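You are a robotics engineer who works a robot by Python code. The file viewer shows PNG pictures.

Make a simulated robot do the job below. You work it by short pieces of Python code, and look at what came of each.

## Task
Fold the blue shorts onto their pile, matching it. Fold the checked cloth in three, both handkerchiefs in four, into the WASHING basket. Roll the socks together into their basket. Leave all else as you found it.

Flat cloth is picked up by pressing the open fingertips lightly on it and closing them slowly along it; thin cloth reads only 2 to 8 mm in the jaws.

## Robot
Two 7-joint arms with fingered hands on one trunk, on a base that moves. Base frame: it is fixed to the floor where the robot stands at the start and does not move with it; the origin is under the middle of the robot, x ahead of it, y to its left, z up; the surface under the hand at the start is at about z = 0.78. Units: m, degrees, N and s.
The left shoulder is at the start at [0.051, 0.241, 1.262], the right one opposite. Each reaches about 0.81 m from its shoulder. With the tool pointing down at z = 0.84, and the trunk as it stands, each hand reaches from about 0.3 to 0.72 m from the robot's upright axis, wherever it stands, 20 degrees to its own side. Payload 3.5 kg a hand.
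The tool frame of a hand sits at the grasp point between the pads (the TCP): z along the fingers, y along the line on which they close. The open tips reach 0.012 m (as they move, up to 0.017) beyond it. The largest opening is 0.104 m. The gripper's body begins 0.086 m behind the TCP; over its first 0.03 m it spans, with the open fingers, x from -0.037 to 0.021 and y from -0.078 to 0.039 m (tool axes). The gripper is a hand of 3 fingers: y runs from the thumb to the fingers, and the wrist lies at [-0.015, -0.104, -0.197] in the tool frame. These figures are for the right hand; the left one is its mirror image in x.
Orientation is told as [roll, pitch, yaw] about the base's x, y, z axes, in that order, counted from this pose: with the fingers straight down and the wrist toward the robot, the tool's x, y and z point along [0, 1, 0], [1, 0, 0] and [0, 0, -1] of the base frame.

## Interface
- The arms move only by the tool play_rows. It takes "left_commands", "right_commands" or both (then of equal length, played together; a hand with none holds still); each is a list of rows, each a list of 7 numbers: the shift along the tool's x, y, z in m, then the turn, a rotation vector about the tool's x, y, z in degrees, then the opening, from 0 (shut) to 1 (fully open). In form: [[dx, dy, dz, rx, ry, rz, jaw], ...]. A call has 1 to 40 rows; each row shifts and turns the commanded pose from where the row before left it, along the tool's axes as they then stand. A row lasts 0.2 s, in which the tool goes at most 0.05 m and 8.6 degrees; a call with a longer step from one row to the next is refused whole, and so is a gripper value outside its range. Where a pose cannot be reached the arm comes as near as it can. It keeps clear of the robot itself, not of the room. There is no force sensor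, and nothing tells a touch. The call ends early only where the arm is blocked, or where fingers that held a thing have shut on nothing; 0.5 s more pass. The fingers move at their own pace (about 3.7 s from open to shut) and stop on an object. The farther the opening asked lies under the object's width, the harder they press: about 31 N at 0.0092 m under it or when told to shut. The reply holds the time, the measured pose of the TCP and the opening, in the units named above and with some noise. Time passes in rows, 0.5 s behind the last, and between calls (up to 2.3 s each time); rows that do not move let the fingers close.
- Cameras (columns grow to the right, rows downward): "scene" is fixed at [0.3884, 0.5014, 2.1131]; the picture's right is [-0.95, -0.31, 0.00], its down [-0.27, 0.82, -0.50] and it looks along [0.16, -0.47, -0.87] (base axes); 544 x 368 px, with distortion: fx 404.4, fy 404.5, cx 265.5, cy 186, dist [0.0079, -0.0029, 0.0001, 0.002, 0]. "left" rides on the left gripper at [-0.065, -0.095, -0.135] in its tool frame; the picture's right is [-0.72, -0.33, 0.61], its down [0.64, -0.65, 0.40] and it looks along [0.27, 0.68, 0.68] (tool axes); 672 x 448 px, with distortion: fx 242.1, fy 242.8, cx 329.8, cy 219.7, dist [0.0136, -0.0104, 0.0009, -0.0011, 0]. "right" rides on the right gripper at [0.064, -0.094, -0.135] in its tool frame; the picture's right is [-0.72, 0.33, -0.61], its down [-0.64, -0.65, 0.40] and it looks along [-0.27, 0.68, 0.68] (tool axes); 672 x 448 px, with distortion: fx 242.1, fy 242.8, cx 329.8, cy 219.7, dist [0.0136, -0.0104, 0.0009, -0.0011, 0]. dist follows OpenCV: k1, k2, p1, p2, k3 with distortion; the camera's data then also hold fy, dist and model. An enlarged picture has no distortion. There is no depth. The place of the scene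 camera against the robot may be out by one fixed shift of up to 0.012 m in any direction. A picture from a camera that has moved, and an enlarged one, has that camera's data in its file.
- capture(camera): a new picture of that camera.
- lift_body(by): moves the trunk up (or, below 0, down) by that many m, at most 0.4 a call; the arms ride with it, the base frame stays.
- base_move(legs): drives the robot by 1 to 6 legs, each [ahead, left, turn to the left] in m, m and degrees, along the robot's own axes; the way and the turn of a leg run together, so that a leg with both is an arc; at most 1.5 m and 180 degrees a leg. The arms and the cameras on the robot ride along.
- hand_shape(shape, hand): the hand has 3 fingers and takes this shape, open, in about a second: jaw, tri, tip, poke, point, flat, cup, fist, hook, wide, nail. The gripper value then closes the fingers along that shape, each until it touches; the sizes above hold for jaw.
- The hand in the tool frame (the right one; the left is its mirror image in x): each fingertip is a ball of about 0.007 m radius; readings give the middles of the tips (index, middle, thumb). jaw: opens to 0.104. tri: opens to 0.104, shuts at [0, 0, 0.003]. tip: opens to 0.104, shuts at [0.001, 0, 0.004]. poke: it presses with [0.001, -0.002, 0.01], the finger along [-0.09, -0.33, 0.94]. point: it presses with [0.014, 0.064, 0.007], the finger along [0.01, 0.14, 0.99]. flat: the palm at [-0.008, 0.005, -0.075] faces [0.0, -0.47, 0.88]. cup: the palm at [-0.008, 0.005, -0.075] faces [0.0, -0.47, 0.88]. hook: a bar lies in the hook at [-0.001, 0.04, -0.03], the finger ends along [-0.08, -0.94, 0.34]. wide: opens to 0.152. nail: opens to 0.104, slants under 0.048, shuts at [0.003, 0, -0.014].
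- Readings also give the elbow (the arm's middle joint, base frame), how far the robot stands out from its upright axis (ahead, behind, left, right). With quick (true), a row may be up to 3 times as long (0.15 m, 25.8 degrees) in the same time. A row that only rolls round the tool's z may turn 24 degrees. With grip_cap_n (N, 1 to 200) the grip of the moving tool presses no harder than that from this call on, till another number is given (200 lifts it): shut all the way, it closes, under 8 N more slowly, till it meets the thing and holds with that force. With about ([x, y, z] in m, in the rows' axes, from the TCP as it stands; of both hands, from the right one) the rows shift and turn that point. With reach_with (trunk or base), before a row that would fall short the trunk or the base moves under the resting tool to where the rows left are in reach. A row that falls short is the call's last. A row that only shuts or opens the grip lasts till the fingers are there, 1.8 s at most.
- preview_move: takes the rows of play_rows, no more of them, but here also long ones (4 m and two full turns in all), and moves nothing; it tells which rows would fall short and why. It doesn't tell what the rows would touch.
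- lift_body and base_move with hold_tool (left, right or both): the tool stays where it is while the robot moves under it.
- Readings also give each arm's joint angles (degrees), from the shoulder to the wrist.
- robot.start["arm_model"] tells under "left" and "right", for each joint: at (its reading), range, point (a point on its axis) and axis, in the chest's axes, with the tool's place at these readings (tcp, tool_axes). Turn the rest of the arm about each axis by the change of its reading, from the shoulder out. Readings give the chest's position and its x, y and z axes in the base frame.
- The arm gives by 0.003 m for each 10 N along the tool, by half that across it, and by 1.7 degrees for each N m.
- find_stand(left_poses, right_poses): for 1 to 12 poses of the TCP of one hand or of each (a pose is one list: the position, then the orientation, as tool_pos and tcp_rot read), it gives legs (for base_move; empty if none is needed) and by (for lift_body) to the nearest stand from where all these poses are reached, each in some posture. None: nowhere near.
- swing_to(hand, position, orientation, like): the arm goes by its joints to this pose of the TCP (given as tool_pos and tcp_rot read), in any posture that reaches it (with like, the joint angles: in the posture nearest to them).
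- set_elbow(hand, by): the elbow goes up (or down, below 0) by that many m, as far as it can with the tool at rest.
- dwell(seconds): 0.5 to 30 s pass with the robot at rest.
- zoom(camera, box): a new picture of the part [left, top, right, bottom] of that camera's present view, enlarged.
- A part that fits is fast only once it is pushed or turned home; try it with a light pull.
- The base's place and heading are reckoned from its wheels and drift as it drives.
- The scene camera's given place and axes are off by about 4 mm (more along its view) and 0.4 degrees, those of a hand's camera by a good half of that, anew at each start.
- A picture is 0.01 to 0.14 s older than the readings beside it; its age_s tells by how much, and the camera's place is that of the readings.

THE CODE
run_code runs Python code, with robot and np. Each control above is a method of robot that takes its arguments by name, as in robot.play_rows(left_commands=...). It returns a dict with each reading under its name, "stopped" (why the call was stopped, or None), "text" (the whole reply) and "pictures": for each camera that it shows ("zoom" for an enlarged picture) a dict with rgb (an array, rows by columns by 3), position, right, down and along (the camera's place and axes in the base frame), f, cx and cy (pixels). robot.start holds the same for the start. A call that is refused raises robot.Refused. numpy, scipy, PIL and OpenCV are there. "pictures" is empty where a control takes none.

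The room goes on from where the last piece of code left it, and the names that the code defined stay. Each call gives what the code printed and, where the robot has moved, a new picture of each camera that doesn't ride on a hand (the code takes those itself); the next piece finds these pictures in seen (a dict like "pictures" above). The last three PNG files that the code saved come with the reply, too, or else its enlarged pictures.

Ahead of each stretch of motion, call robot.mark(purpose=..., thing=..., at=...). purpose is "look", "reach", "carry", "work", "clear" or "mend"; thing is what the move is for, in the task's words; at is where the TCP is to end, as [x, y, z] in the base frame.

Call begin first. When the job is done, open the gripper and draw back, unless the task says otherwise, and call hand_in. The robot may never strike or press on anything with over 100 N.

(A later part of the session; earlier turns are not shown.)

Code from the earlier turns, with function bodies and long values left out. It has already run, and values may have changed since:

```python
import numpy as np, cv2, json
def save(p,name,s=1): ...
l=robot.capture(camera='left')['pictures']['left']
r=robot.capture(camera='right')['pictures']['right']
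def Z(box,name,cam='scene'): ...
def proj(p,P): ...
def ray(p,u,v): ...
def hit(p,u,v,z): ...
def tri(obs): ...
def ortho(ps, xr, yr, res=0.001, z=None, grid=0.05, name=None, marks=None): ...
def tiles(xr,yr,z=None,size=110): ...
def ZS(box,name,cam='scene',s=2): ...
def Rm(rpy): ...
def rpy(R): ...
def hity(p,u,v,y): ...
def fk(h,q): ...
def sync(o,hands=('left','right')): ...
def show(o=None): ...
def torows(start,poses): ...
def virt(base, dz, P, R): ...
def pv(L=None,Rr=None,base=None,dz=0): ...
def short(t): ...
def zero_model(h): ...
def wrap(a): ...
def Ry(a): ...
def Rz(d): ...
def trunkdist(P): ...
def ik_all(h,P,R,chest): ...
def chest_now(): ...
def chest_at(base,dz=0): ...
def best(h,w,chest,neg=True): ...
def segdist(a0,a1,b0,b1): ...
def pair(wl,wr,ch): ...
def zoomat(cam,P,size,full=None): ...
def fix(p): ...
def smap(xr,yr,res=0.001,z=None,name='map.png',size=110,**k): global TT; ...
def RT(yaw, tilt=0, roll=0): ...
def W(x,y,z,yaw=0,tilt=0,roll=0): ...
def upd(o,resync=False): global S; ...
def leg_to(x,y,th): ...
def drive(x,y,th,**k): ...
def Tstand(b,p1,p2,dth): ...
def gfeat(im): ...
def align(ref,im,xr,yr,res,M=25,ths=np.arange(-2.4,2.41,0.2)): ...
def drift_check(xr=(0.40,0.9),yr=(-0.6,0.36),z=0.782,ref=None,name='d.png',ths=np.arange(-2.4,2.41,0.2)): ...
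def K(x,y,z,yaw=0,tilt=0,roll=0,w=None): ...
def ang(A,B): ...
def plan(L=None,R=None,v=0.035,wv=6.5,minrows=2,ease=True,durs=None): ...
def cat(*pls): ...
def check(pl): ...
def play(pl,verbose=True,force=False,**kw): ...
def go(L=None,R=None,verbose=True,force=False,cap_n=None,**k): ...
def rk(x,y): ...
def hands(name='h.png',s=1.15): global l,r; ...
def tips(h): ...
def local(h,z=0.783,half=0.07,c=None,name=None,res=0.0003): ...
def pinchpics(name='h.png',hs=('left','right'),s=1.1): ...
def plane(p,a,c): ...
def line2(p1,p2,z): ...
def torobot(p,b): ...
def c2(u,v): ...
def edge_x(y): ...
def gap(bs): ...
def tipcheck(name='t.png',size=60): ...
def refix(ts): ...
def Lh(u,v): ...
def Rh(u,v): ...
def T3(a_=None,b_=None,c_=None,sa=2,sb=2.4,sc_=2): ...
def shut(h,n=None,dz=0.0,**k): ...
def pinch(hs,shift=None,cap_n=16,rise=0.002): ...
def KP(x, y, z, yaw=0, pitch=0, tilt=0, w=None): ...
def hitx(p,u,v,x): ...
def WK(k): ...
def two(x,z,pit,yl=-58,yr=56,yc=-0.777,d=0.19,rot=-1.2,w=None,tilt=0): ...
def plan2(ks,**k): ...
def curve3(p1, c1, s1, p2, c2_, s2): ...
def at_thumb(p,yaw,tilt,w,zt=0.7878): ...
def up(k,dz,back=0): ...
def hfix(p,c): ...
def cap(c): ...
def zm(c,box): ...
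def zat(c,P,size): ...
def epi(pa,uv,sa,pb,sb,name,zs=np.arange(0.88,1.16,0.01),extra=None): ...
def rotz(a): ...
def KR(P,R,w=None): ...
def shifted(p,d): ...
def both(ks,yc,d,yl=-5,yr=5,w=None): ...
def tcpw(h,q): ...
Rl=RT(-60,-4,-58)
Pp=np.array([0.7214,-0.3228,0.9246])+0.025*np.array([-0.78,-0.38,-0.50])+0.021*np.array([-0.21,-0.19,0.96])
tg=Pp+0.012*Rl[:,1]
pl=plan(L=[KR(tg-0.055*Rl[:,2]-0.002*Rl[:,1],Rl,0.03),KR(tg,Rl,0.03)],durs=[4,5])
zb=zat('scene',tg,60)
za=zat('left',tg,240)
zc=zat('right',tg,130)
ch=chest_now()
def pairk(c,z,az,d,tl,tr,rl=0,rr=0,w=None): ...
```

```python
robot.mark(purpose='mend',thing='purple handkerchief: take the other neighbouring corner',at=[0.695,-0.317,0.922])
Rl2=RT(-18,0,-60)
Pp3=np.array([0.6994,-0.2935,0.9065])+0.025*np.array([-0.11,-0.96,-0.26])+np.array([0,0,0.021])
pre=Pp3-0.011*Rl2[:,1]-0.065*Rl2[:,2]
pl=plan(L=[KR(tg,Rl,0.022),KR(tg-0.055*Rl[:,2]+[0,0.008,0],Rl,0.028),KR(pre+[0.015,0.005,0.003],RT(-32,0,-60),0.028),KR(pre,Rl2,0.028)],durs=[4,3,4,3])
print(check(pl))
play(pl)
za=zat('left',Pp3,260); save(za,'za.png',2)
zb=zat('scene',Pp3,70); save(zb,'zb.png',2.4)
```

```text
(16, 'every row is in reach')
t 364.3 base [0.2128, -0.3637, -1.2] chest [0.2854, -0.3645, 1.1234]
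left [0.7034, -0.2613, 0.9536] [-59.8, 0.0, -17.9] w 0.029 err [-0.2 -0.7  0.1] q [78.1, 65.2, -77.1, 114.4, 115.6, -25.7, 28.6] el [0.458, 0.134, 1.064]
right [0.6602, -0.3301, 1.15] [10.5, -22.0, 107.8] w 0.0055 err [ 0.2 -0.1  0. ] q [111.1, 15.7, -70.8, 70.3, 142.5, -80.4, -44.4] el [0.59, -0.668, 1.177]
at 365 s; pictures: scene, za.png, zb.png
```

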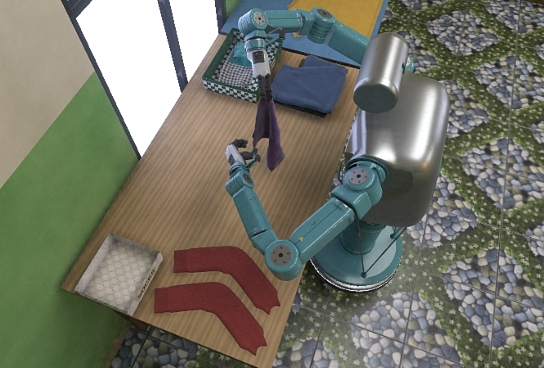

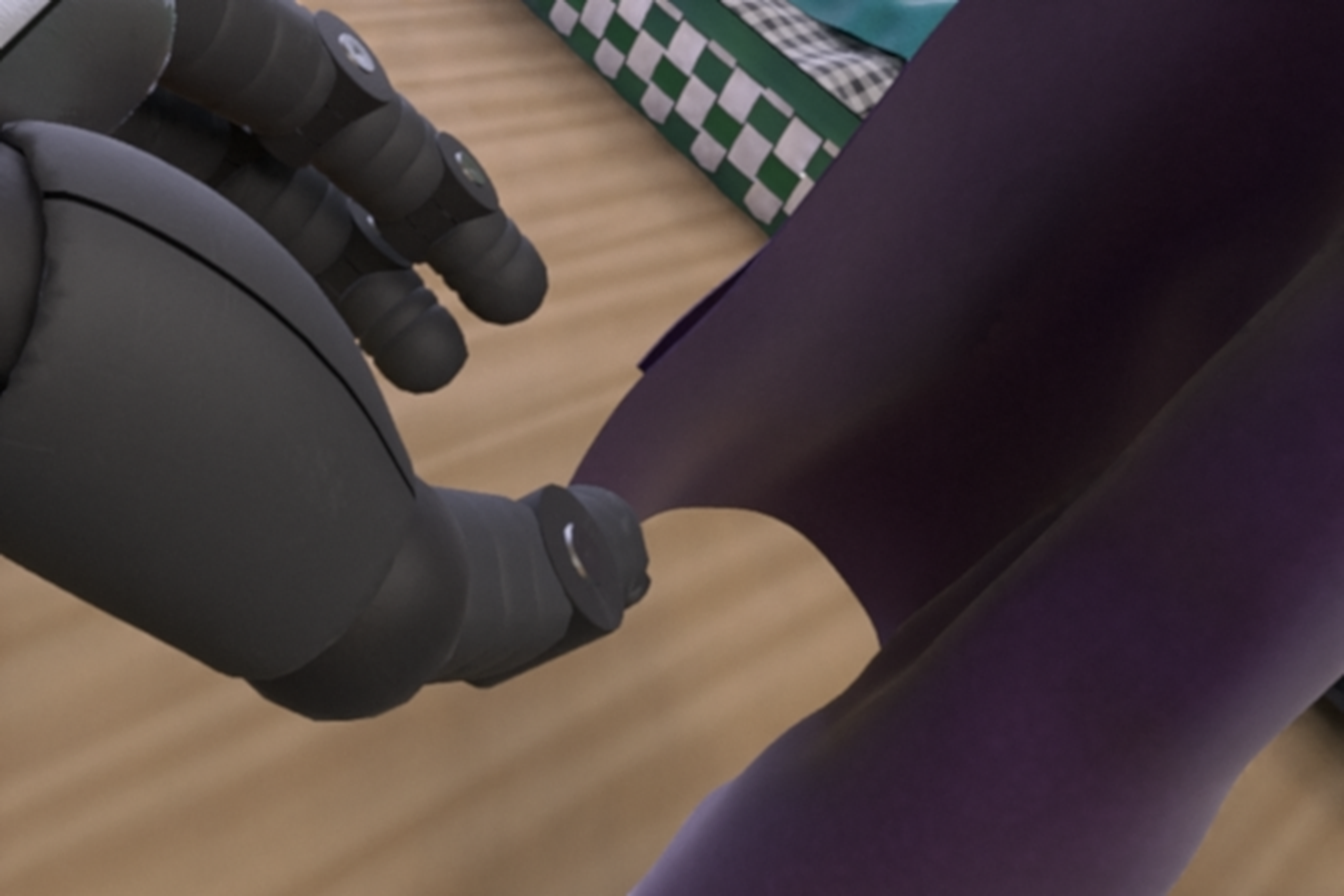

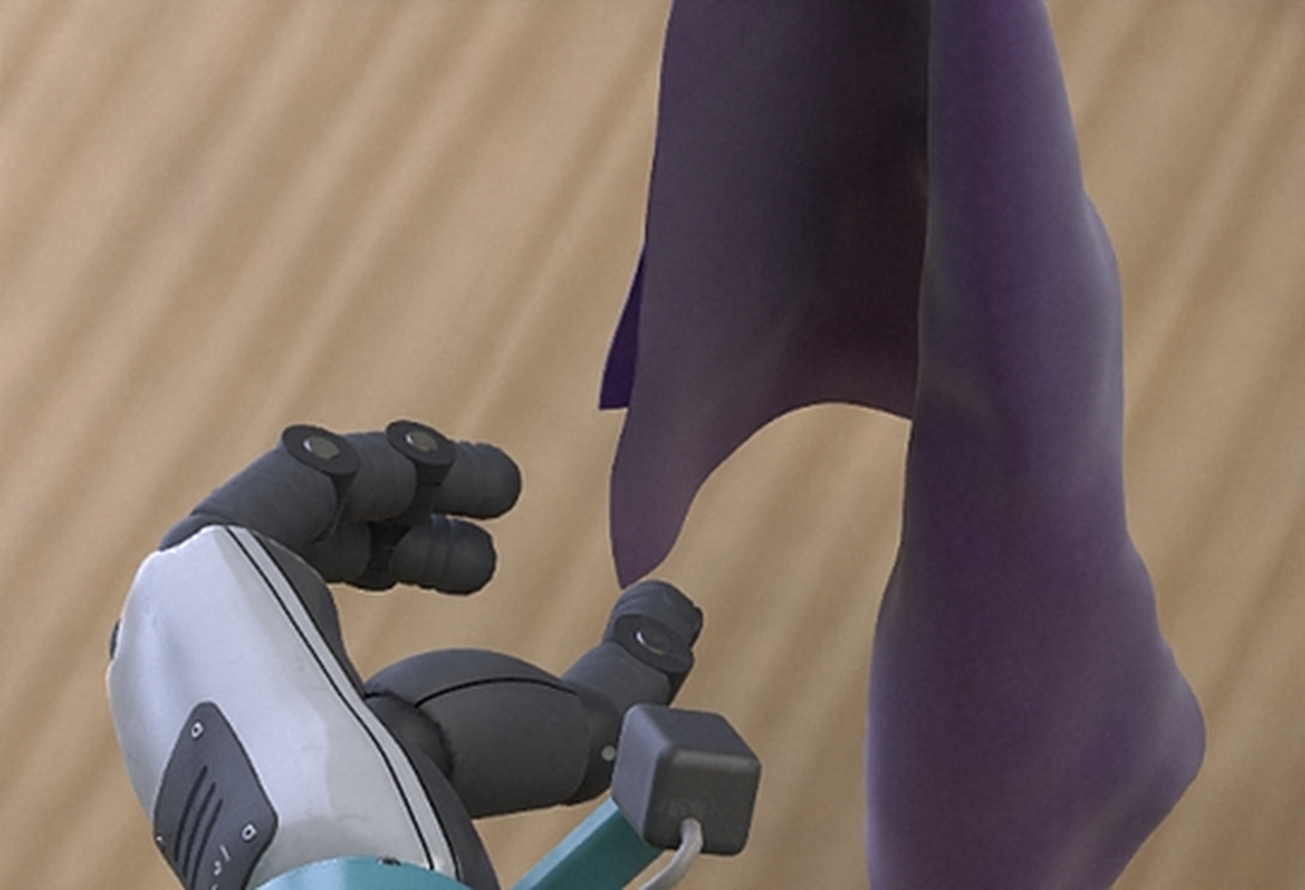

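```python
print(hit(zb,622/2.4,588/2.4,0.9065),T3((638,366),(598,409),None))
P3n=hit(zb,622/2.4,588/2.4,0.9065)
Pp3=P3n+0.025*np.array([-0.11,-0.96,-0.26])+np.array([0,0,0.021])
tg=Pp3-0.011*Rl2[:,1]
pl=plan(L=[KR(tg,Rl2,0.028)],durs=[6])
play(pl)
za=zat('left',tg,240); save(za,'za.png',1.5)
zc=zat('right',tg,150); save(zc,'zc.png',1.4)
zb=zat('scene',tg,60); save(zb,'zb.png',1.8)
```

```text
[ 0.7013 -0.2939  0.9065] (array([ 0.717 , -0.3237,  0.9203]), array([0.4, 0.4]))
t 366.8 base [0.2128, -0.3636, -1.2] chest [0.2854, -0.3644, 1.1233]
left [0.6877, -0.3146, 0.9215] [-59.8, 0.0, -17.9] w 0.029 err [-0.4 -0.1  0.5] q [83.5, 58.5, -90.4, 117.4, 93.5, -14.9, 49.7] el [0.489, 0.114, 1.062]
right [0.6601, -0.33, 1.1501] [10.5, -22.0, 107.8] w 0.0055 err [0.1 0.  0.1] q [111.1, 15.7, -70.8, 70.3, 142.5, -80.4, -44.3] el [0.59, -0.668, 1.177]
at 367 s; pictures: scene, za.png, zc.png, zb.png
```

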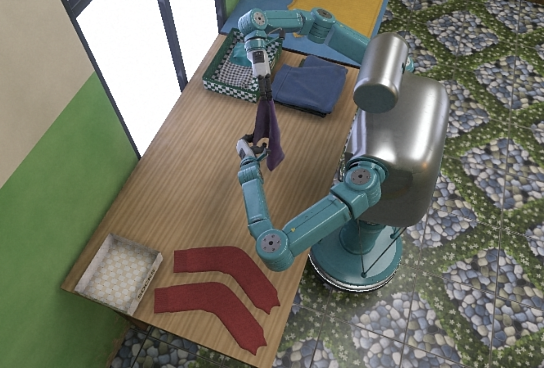

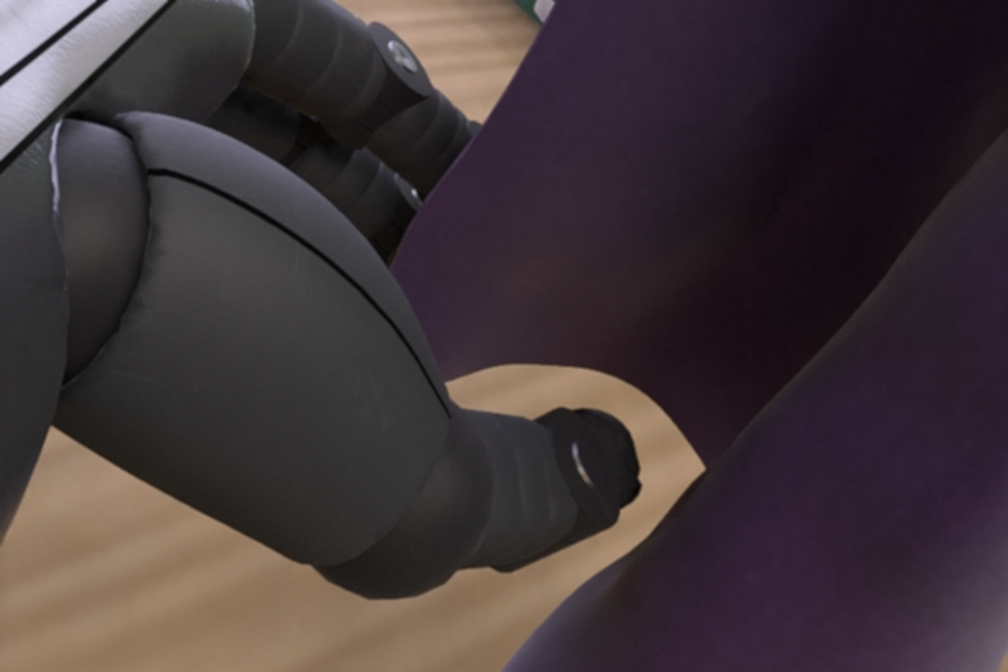

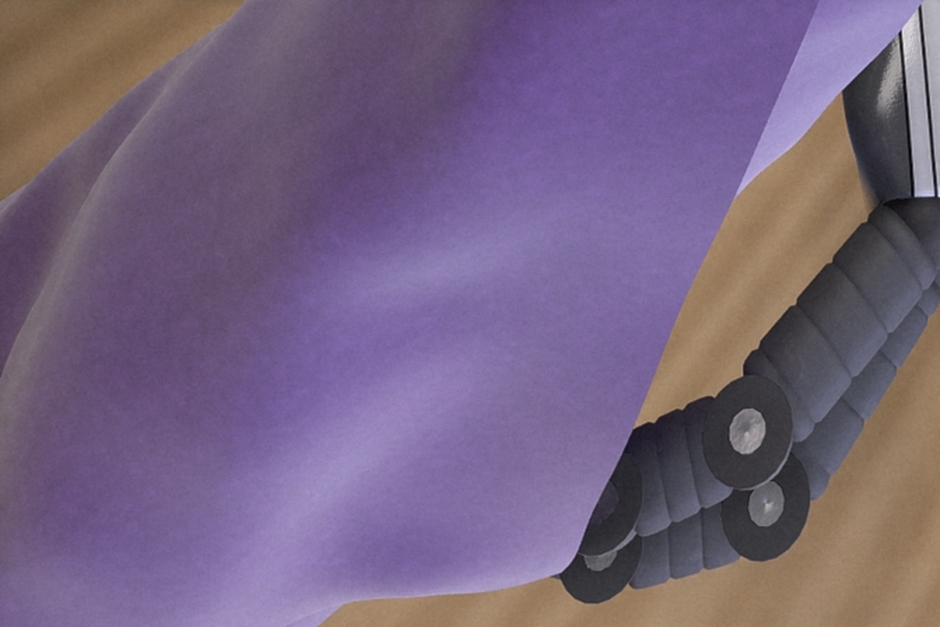

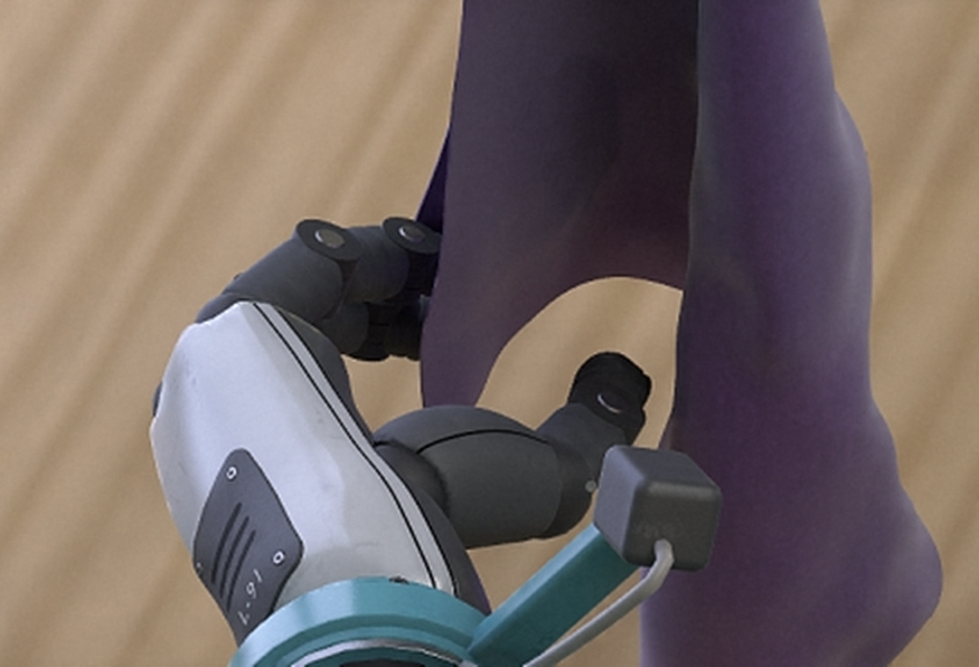

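```python
shut('left',n=5,cap_n=16)
t_=tips('left')
robot.mark(purpose='work',thing='purple handkerchief: spread it between the hands',at=[0.79,-0.243,1.09])
pl=plan(L=[K(0.755,-0.272,0.962,-36,2,-42),K(0.79,-0.247,1.026,-52,4,-20),K(0.788,-0.244,1.09,-60,5,0)],
        R=[K(0.645,-0.335,1.145,112,17,2),K(0.615,-0.348,1.12,117,10,-10),K(0.597,-0.355,1.09,120,5,-20)])
print(check(pl))
play(pl)
print(tips('left'),tips('right'))
hands()
zb=zat('scene',np.array([0.69,-0.30,0.98]),150); save(zb,'zb.png',2.4)
```

```text
t 370.2 base [0.2128, -0.3637, -1.2] chest [0.2854, -0.3644, 1.1233]
left [0.6876, -0.3147, 0.9216] [-59.8, 0.0, -18.0] w 0.0067 err [-0.5 -0.2  0.6] q [83.5, 58.5, -90.5, 117.4, 93.5, -14.9, 49.8] el [0.489, 0.114, 1.062]
right [0.6601, -0.33, 1.1501] [10.5, -22.0, 107.8] w 0.0055 err [0.1 0.  0.1] q [111.1, 15.7, -70.8, 70.3, 142.5, -80.4, -44.3] el [0.59, -0.668, 1.177]
left [[-0.0062, 0.008, 0.0031], [0.0113, 0.0048, 0.0007], [0.0003, -0.0051, 0.0015]]
(13, 'every row is in reach')
t 373.8 base [0.2128, -0.3637, -1.2] chest [0.2858, -0.3645, 1.1225]
left [0.7875, -0.2449, 1.0908] [-0.2, -4.9, -59.9] w 0.0026 err [-0.5 -0.9  0.8] q [113.2, 41.2, -76.4, 87.6, 105.2, -70.0, -9.4] el [0.554, 0.048, 1.174]
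right [0.5968, -0.3555, 1.0904] [-19.9, -5.0, 120.0] w 0.0055 err [-0.2 -0.5  0.4] q [113.7, 31.8, -73.1, 113.4, 119.9, -61.9, -42.5] el [0.56, -0.747, 1.182]
[[ 0.7851 -0.2558  1.0876]
 [ 0.8    -0.2442  1.0885]
 [ 0.7856 -0.2426  1.0896]] [[ 0.589  -0.3517  1.0862]
 [ 0.6042 -0.3457  1.0926]
 [ 0.5988 -0.3573  1.0917]]
at 375 s; pictures: scene, h.png, zb.png
```

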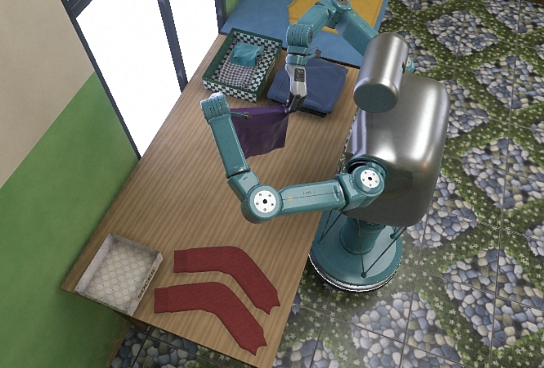

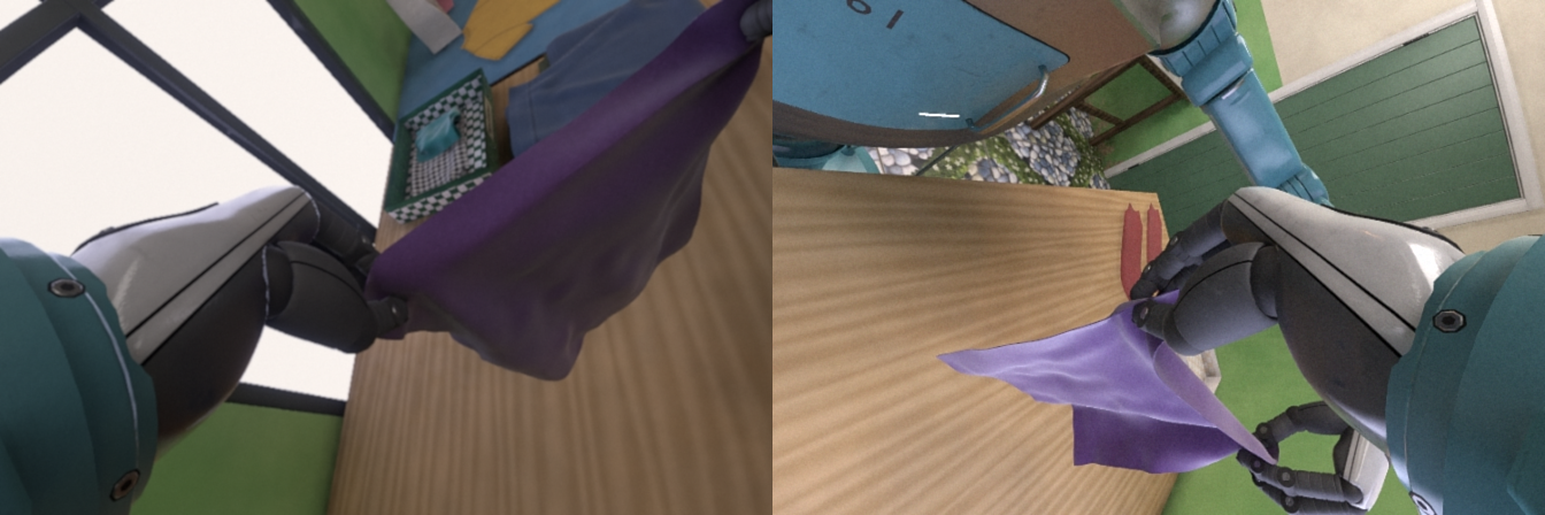

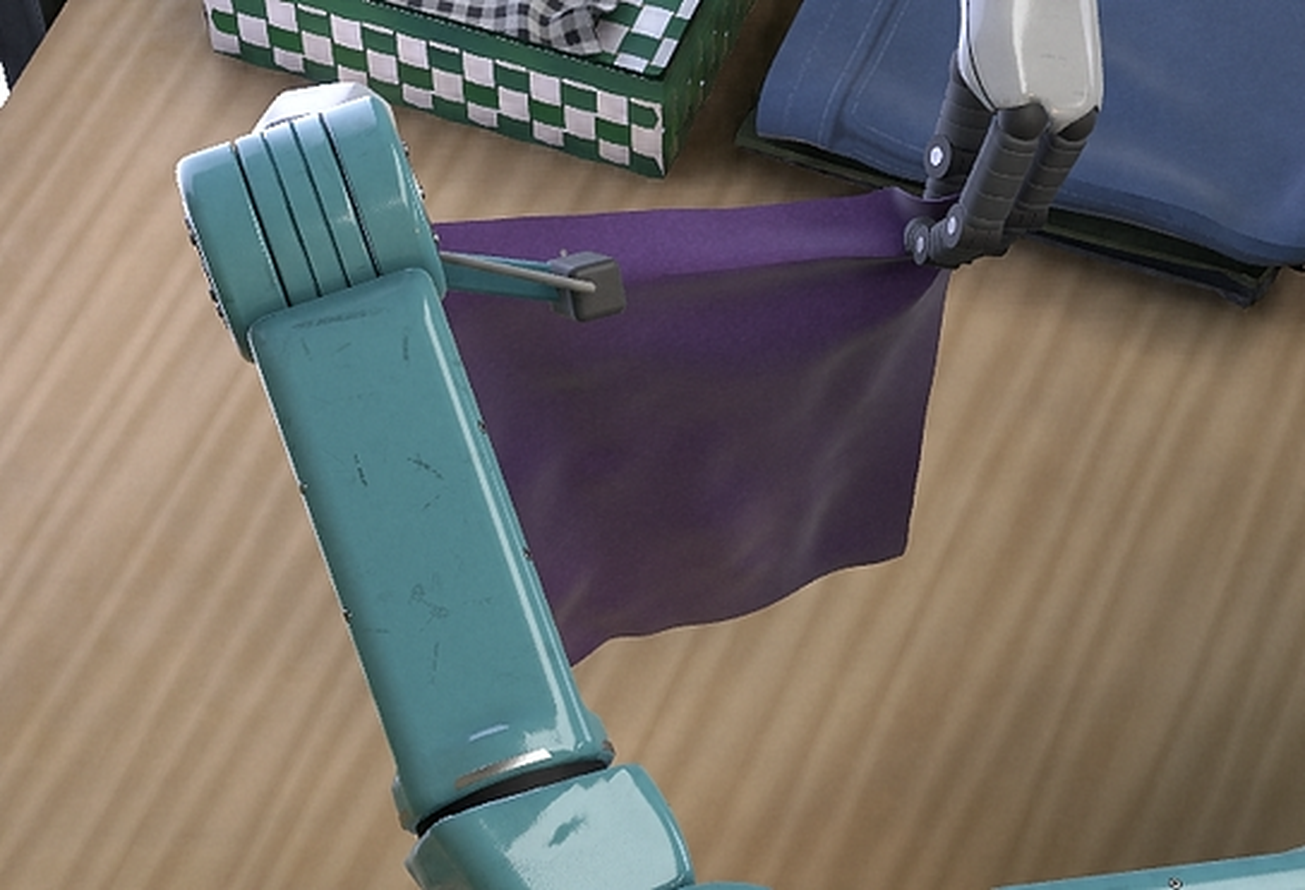

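```python
za=zm('left',[280,130,672,391]); save(za,'za.png',2)
zc=zm('right',[120,215,470,448]); save(zc,'zc.png',2)
print('P1',tri([(zb,906/2.4,554/2.4),(r,(937-773)/1.15,356/1.15)]))
for z in (0.84,0.85,0.86): print(hit(r,(1073-773)/1.15,463/1.15,z),hit(l,562/1.15,380/1.15,z))
```

```text
P1 (array([ 0.6076, -0.3736,  0.8507]), [np.float64(0.0005200556480515986), np.float64(0.0005200556480517705)])
[ 0.8243 -0.2629  0.84  ] [ 0.7466 -0.2459  0.84  ]
[ 0.8166 -0.2697  0.85  ] [ 0.7449 -0.2443  0.85  ]
[ 0.8088 -0.2766  0.86  ] [ 0.7432 -0.2427  0.86  ]
at 375 s; pictures: za.png, zc.png
```

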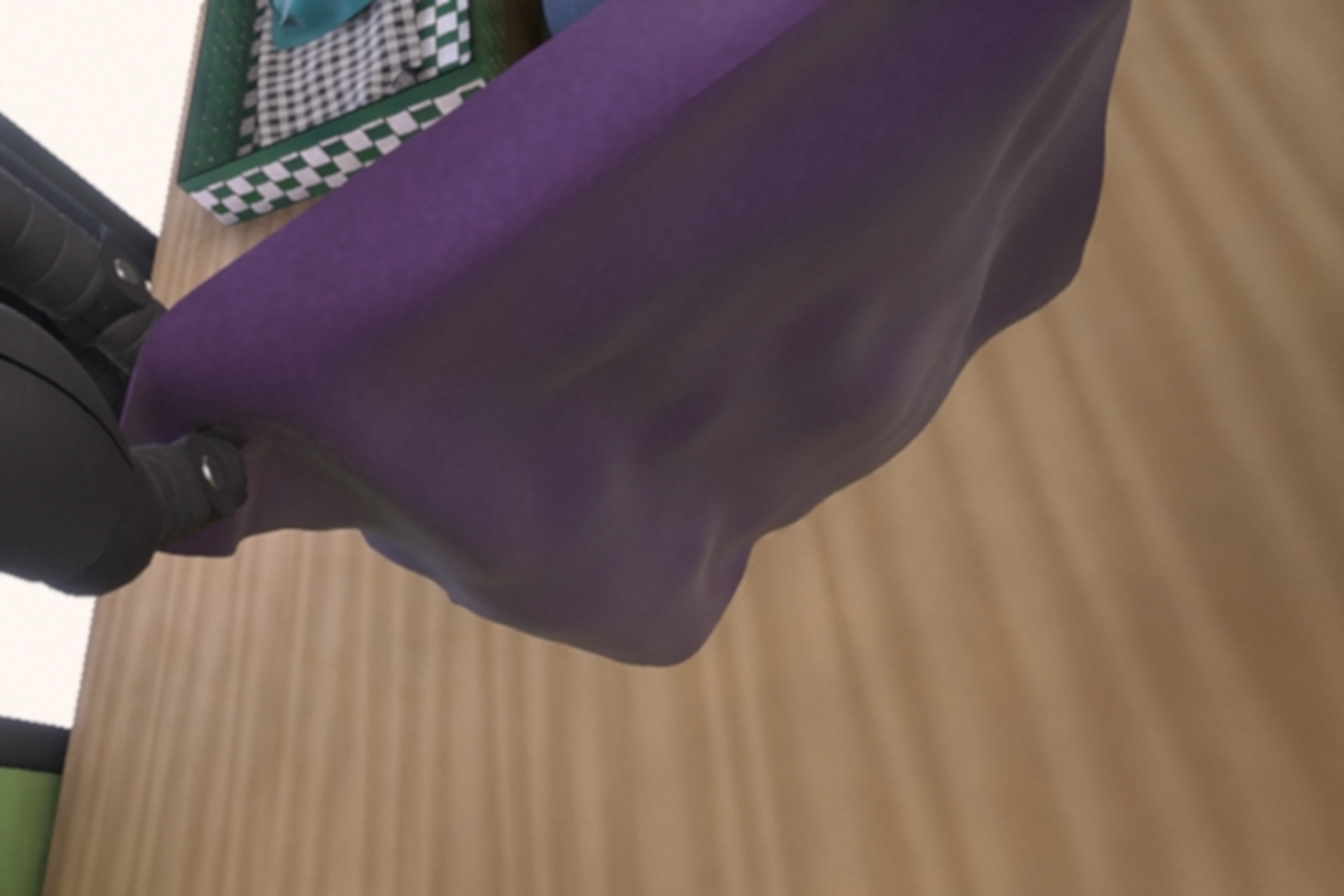

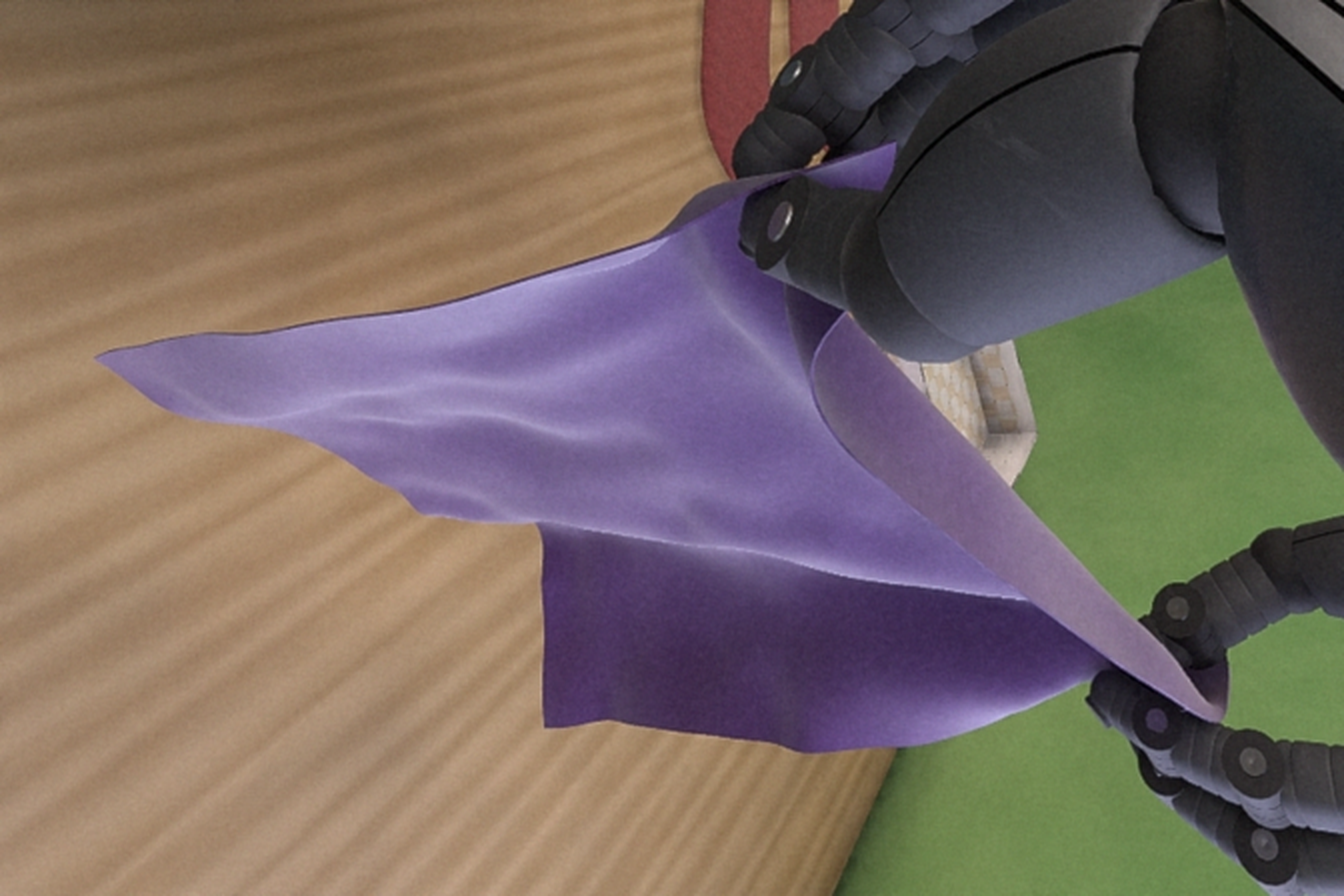

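```python
az=30; n=np.array([-0.5,0.866]); c0=np.array([0.735,-0.345])
ks=[(0.0,1.05,5,5,-20),(0.012,1.018,3,5,-20),(0.07,0.966,2,8,-20),(0.145,0.902,2,10,-20),(0.21,0.868,2,10,-20),(0.17,0.878,-5,15,-20),(0.125,0.872,-12,25,-20)]
LL=[];RR=[]
for s,z,tl,tr,rr in ks:
    L,R=pairk(c0+n*s,z,az,0.229,tl,tr,0,rr); LL.append(L);RR.append(R)
robot.mark(purpose='work',thing='purple handkerchief: first fold',at=[0.62,-0.37,0.807])
pl=plan(L=LL,R=RR,v=0.028)
print(check(pl))
play(pl)
hands()
smap((0.48,0.92),(-0.50,-0.04),0.0005,0.783,'map.png')
```

```text
(18, 'every row is in reach')
t 379.5 base [0.2128, -0.3636, -1.2] chest [0.2854, -0.3643, 1.123]
left [0.7707, -0.1801, 0.873] [0.4, 12.0, -60.0] w 0.0026 err [-1.  -0.6  1. ] q [96.4, 46.0, -88.1, 92.6, 91.5, -63.7, -13.5] el [0.544, 0.067, 1.098]
right [0.5733, -0.2951, 0.8725] [-20.0, -24.7, 120.1] w 0.0055 err [-0.  -1.1  0.5] q [79.5, 31.6, -88.1, 114.9, 106.0, -31.6, -62.3] el [0.549, -0.745, 1.017]
at 380 s; pictures: scene, h.png, map.png
```

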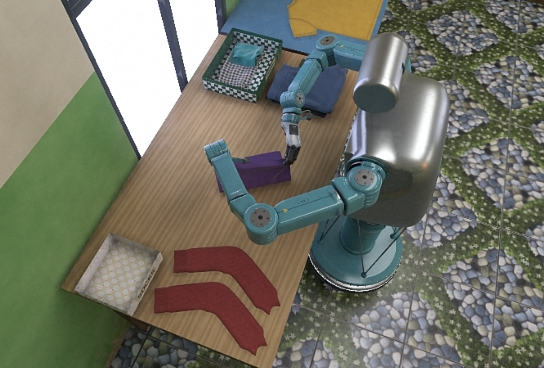

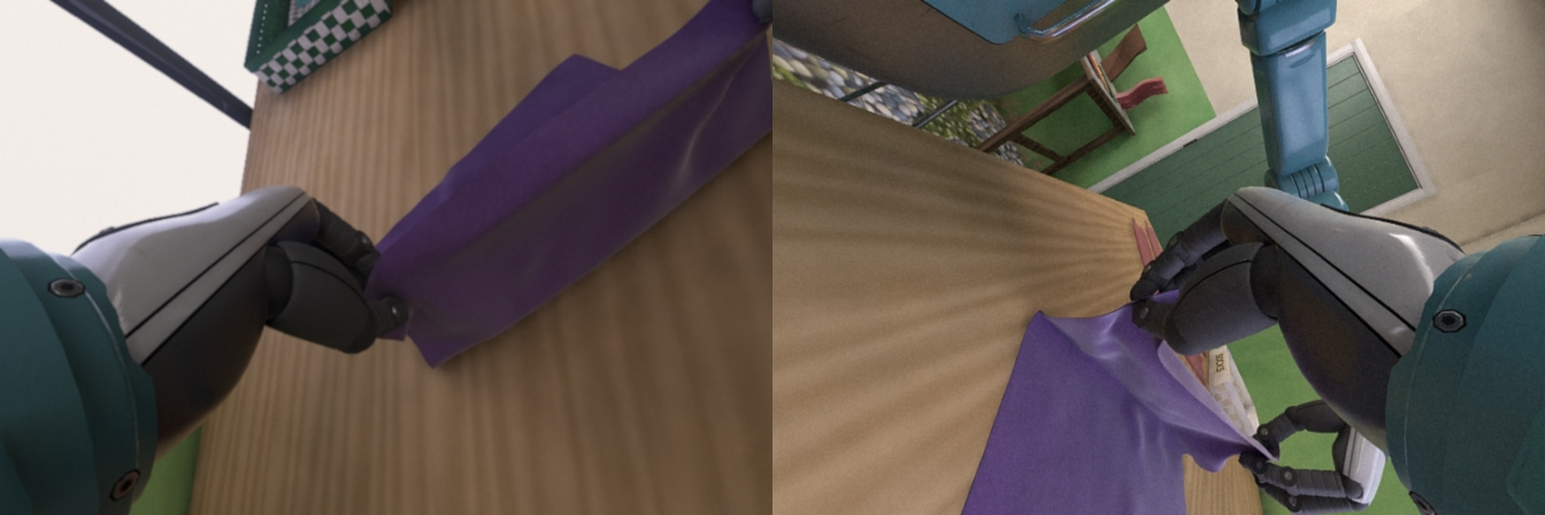

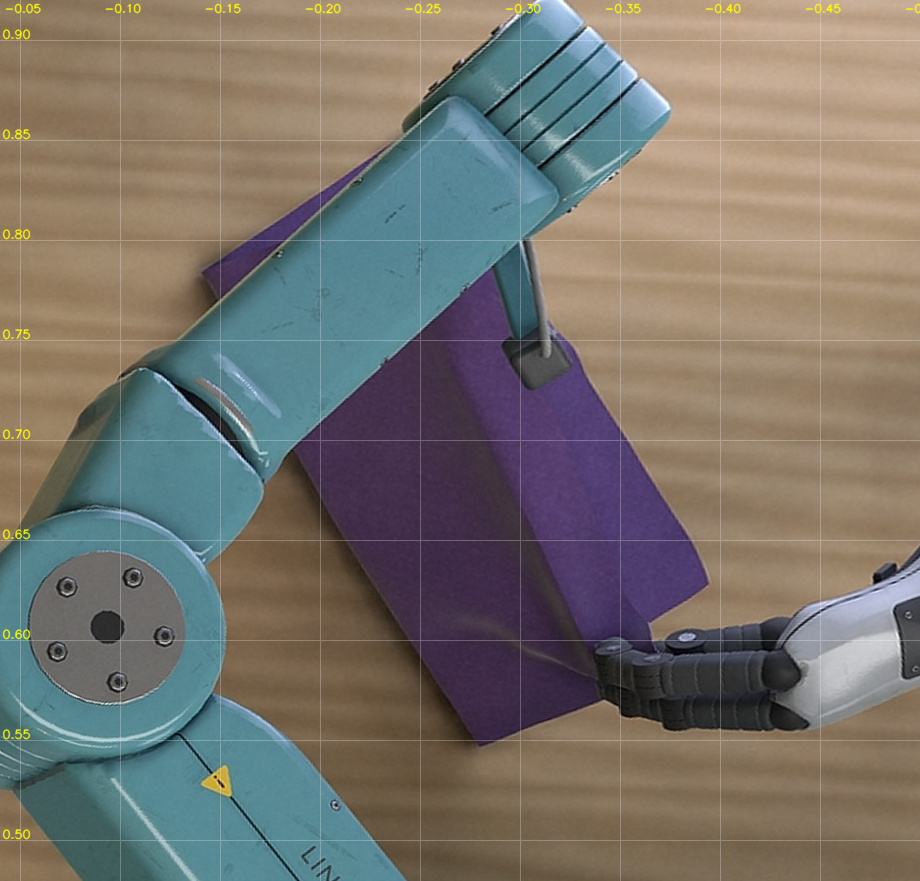

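```python
pl=plan(L=[K(0.808,-0.214,0.842,-60,-22),K(0.8345,-0.249,0.808,-60,-30)],R=[K(0.608,-0.329,0.842,120,31,-14),K(0.634,-0.364,0.808,120,37,-10)],v=0.022)
print(check(pl))
play(pl)
hands()
smap((0.50,0.92),(-0.46,-0.08),0.0004,0.786,'map.png')
```

```text
(7, 'every row is in reach')
t 381.6 base [0.2128, -0.3636, -1.2] chest [0.2851, -0.3643, 1.1241]
left [0.8336, -0.2494, 0.8083] [0.1, 30.0, -60.1] w 0.0026 err [-0.9 -0.4  0.3] q [93.4, 8.7, -92.8, 42.4, 90.4, -74.9, -25.4] el [0.61, -0.114, 1.075]
right [0.6336, -0.3654, 0.8088] [-9.7, -36.9, 119.9] w 0.0055 err [-0.4 -1.4  0.8] q [63.8, 30.1, -73.4, 82.3, 135.0, -62.4, -99.1] el [0.518, -0.738, 0.958]
at 382 s; pictures: scene, h.png, map.png
```

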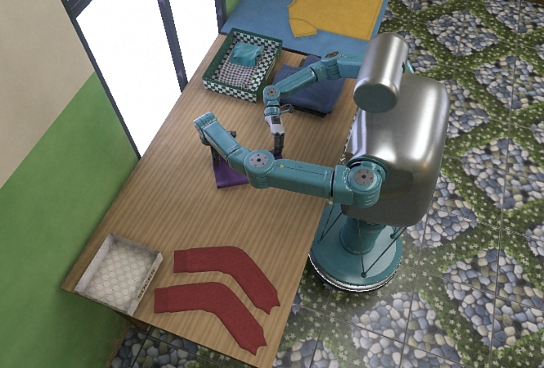

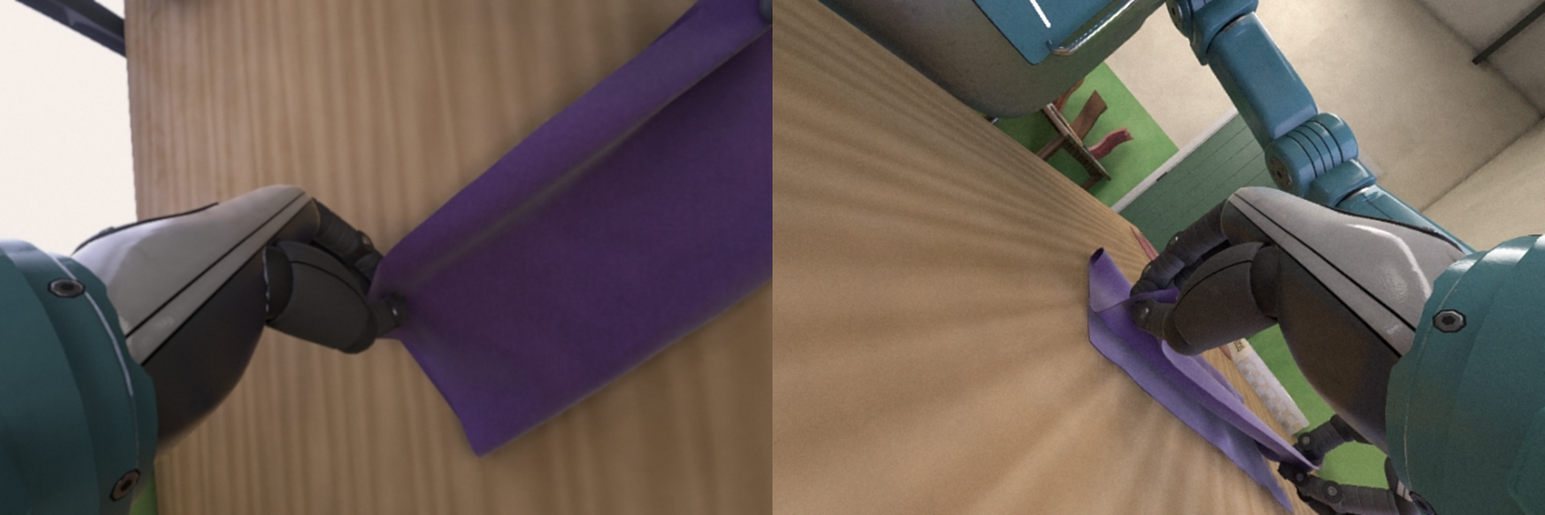

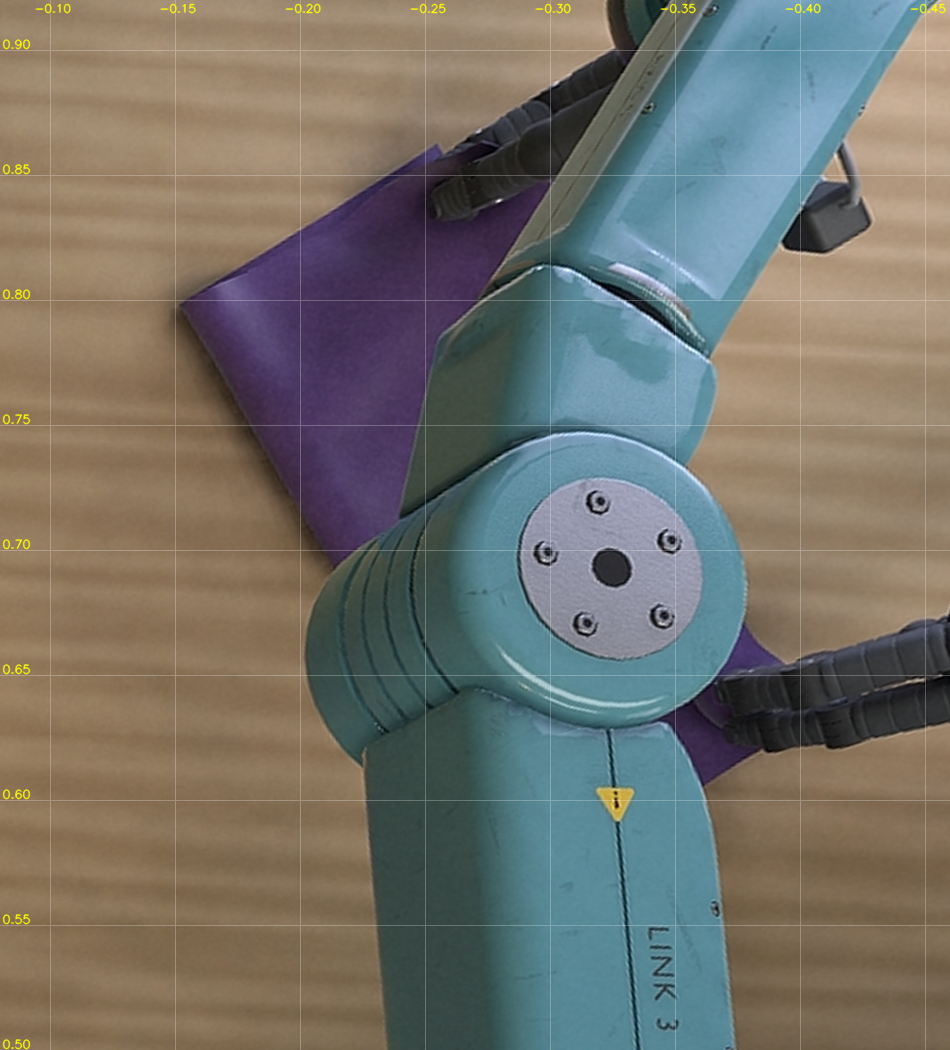

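```python
robot.mark(purpose='clear',thing='purple handkerchief',at=[0.65,-0.39,0.81])
pl=plan(L=[K(0.832,-0.245,0.807,-60,-27,w=0.024),K(0.845,-0.265,0.807,-60,-16,w=0.036),K(0.84,-0.255,0.86,-58,-6,w=0.04)],
        R=[K(0.633,-0.362,0.808,120,35,-8,w=0.022),K(0.649,-0.388,0.808,118,27,-4,w=0.03),K(0.655,-0.39,0.86,105,20,0,w=0.04)],durs=[4,3,3])
print(check(pl))
play(pl)
robot.mark(purpose='reach',thing='purple handkerchief: middle of the strip',at=[0.715,-0.275,0.79])
pl=plan(L=[K(0.83,-0.15,0.90,-58,8),K(0.80,-0.04,0.90,-65,18)],R=[K(0.68,-0.35,0.875,70,10,w=0.048),K(0.708,-0.283,0.85,32,3,w=0.054)])
print(check(pl))
play(pl)
hands()
smap((0.50,0.92),(-0.46,-0.08),0.0004,0.784,'map.png')
```

```text
(12, 'every row is in reach')
t 384.5 base [0.2128, -0.3636, -1.2] chest [0.2855, -0.3644, 1.1231]
left [0.8396, -0.2549, 0.861] [0.0, 6.1, -57.9] w 0.04 err [-0.4  0.1  1. ] q [93.8, 29.7, -86.2, 72.0, 92.1, -57.9, -17.1] el [0.587, -0.006, 1.083]
right [0.654, -0.3917, 0.8608] [0.3, -19.7, 104.9] w 0.0389 err [-1.  -1.7  0.8] q [81.2, 36.4, -81.9, 96.2, 122.9, -54.0, -65.3] el [0.54, -0.767, 1.032]
(14, 'every row is in reach')
t 387.8 base [0.2127, -0.3637, -1.2] chest [0.2854, -0.3645, 1.1233]
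left [0.7997, -0.0404, 0.9013] [-0.2, -18.1, -64.9] w 0.04 err [-0.3 -0.4  1.3] q [77.8, 63.2, -66.1, 73.5, 129.3, -61.9, -69.1] el [0.467, 0.13, 1.065]
right [0.7074, -0.2843, 0.8503] [-0.1, -2.6, 32.0] w 0.0522 err [-0.6 -1.3  0.3] q [93.8, 9.5, -96.1, 101.4, 44.0, -66.6, 69.1] el [0.598, -0.634, 1.075]
at 388 s; pictures: scene, h.png, map.png
```

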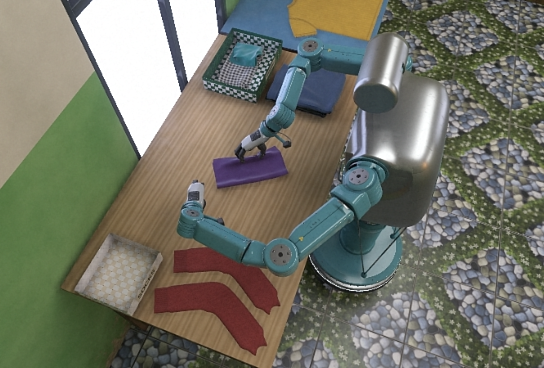

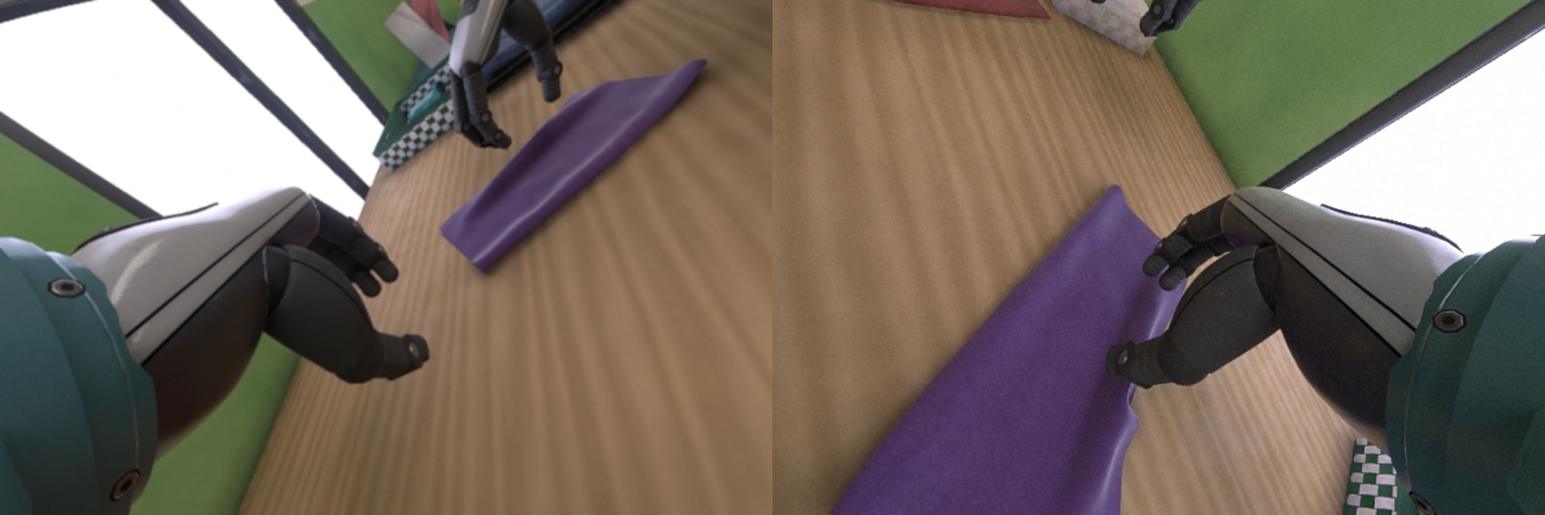

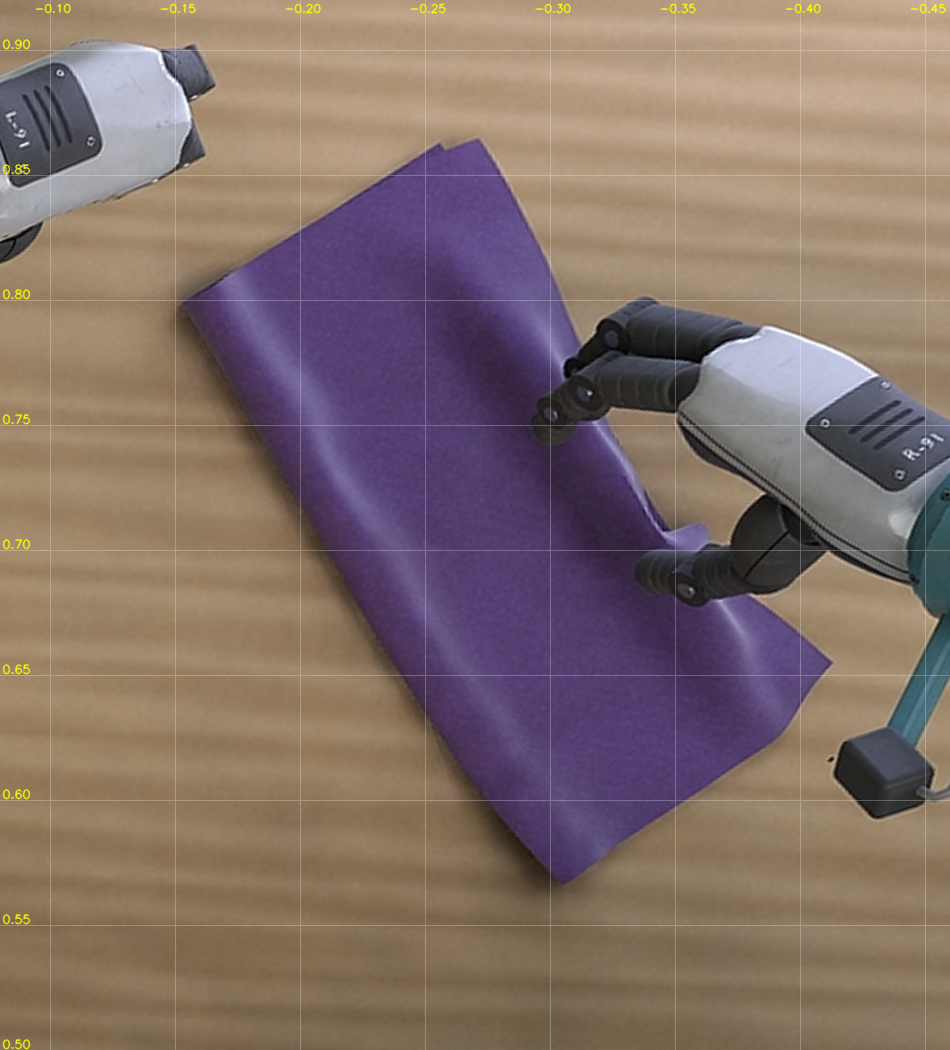

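```python
zc=zm('right',[200,200,500,400]); save(zc,'zc.png',2)
za=zm('left',[360,30,645,220]); save(za,'za.png',2)
zb=zat('scene',np.array([0.73,-0.31,0.79]),90); save(zb,'zb.png',2.4)
print(zc['position'],za['position'])
```

```text
[ 0.5866 -0.2815  0.98  ] [0.688  0.053  1.0024]
at 388 s; pictures: zc.png, za.png, zb.png
```

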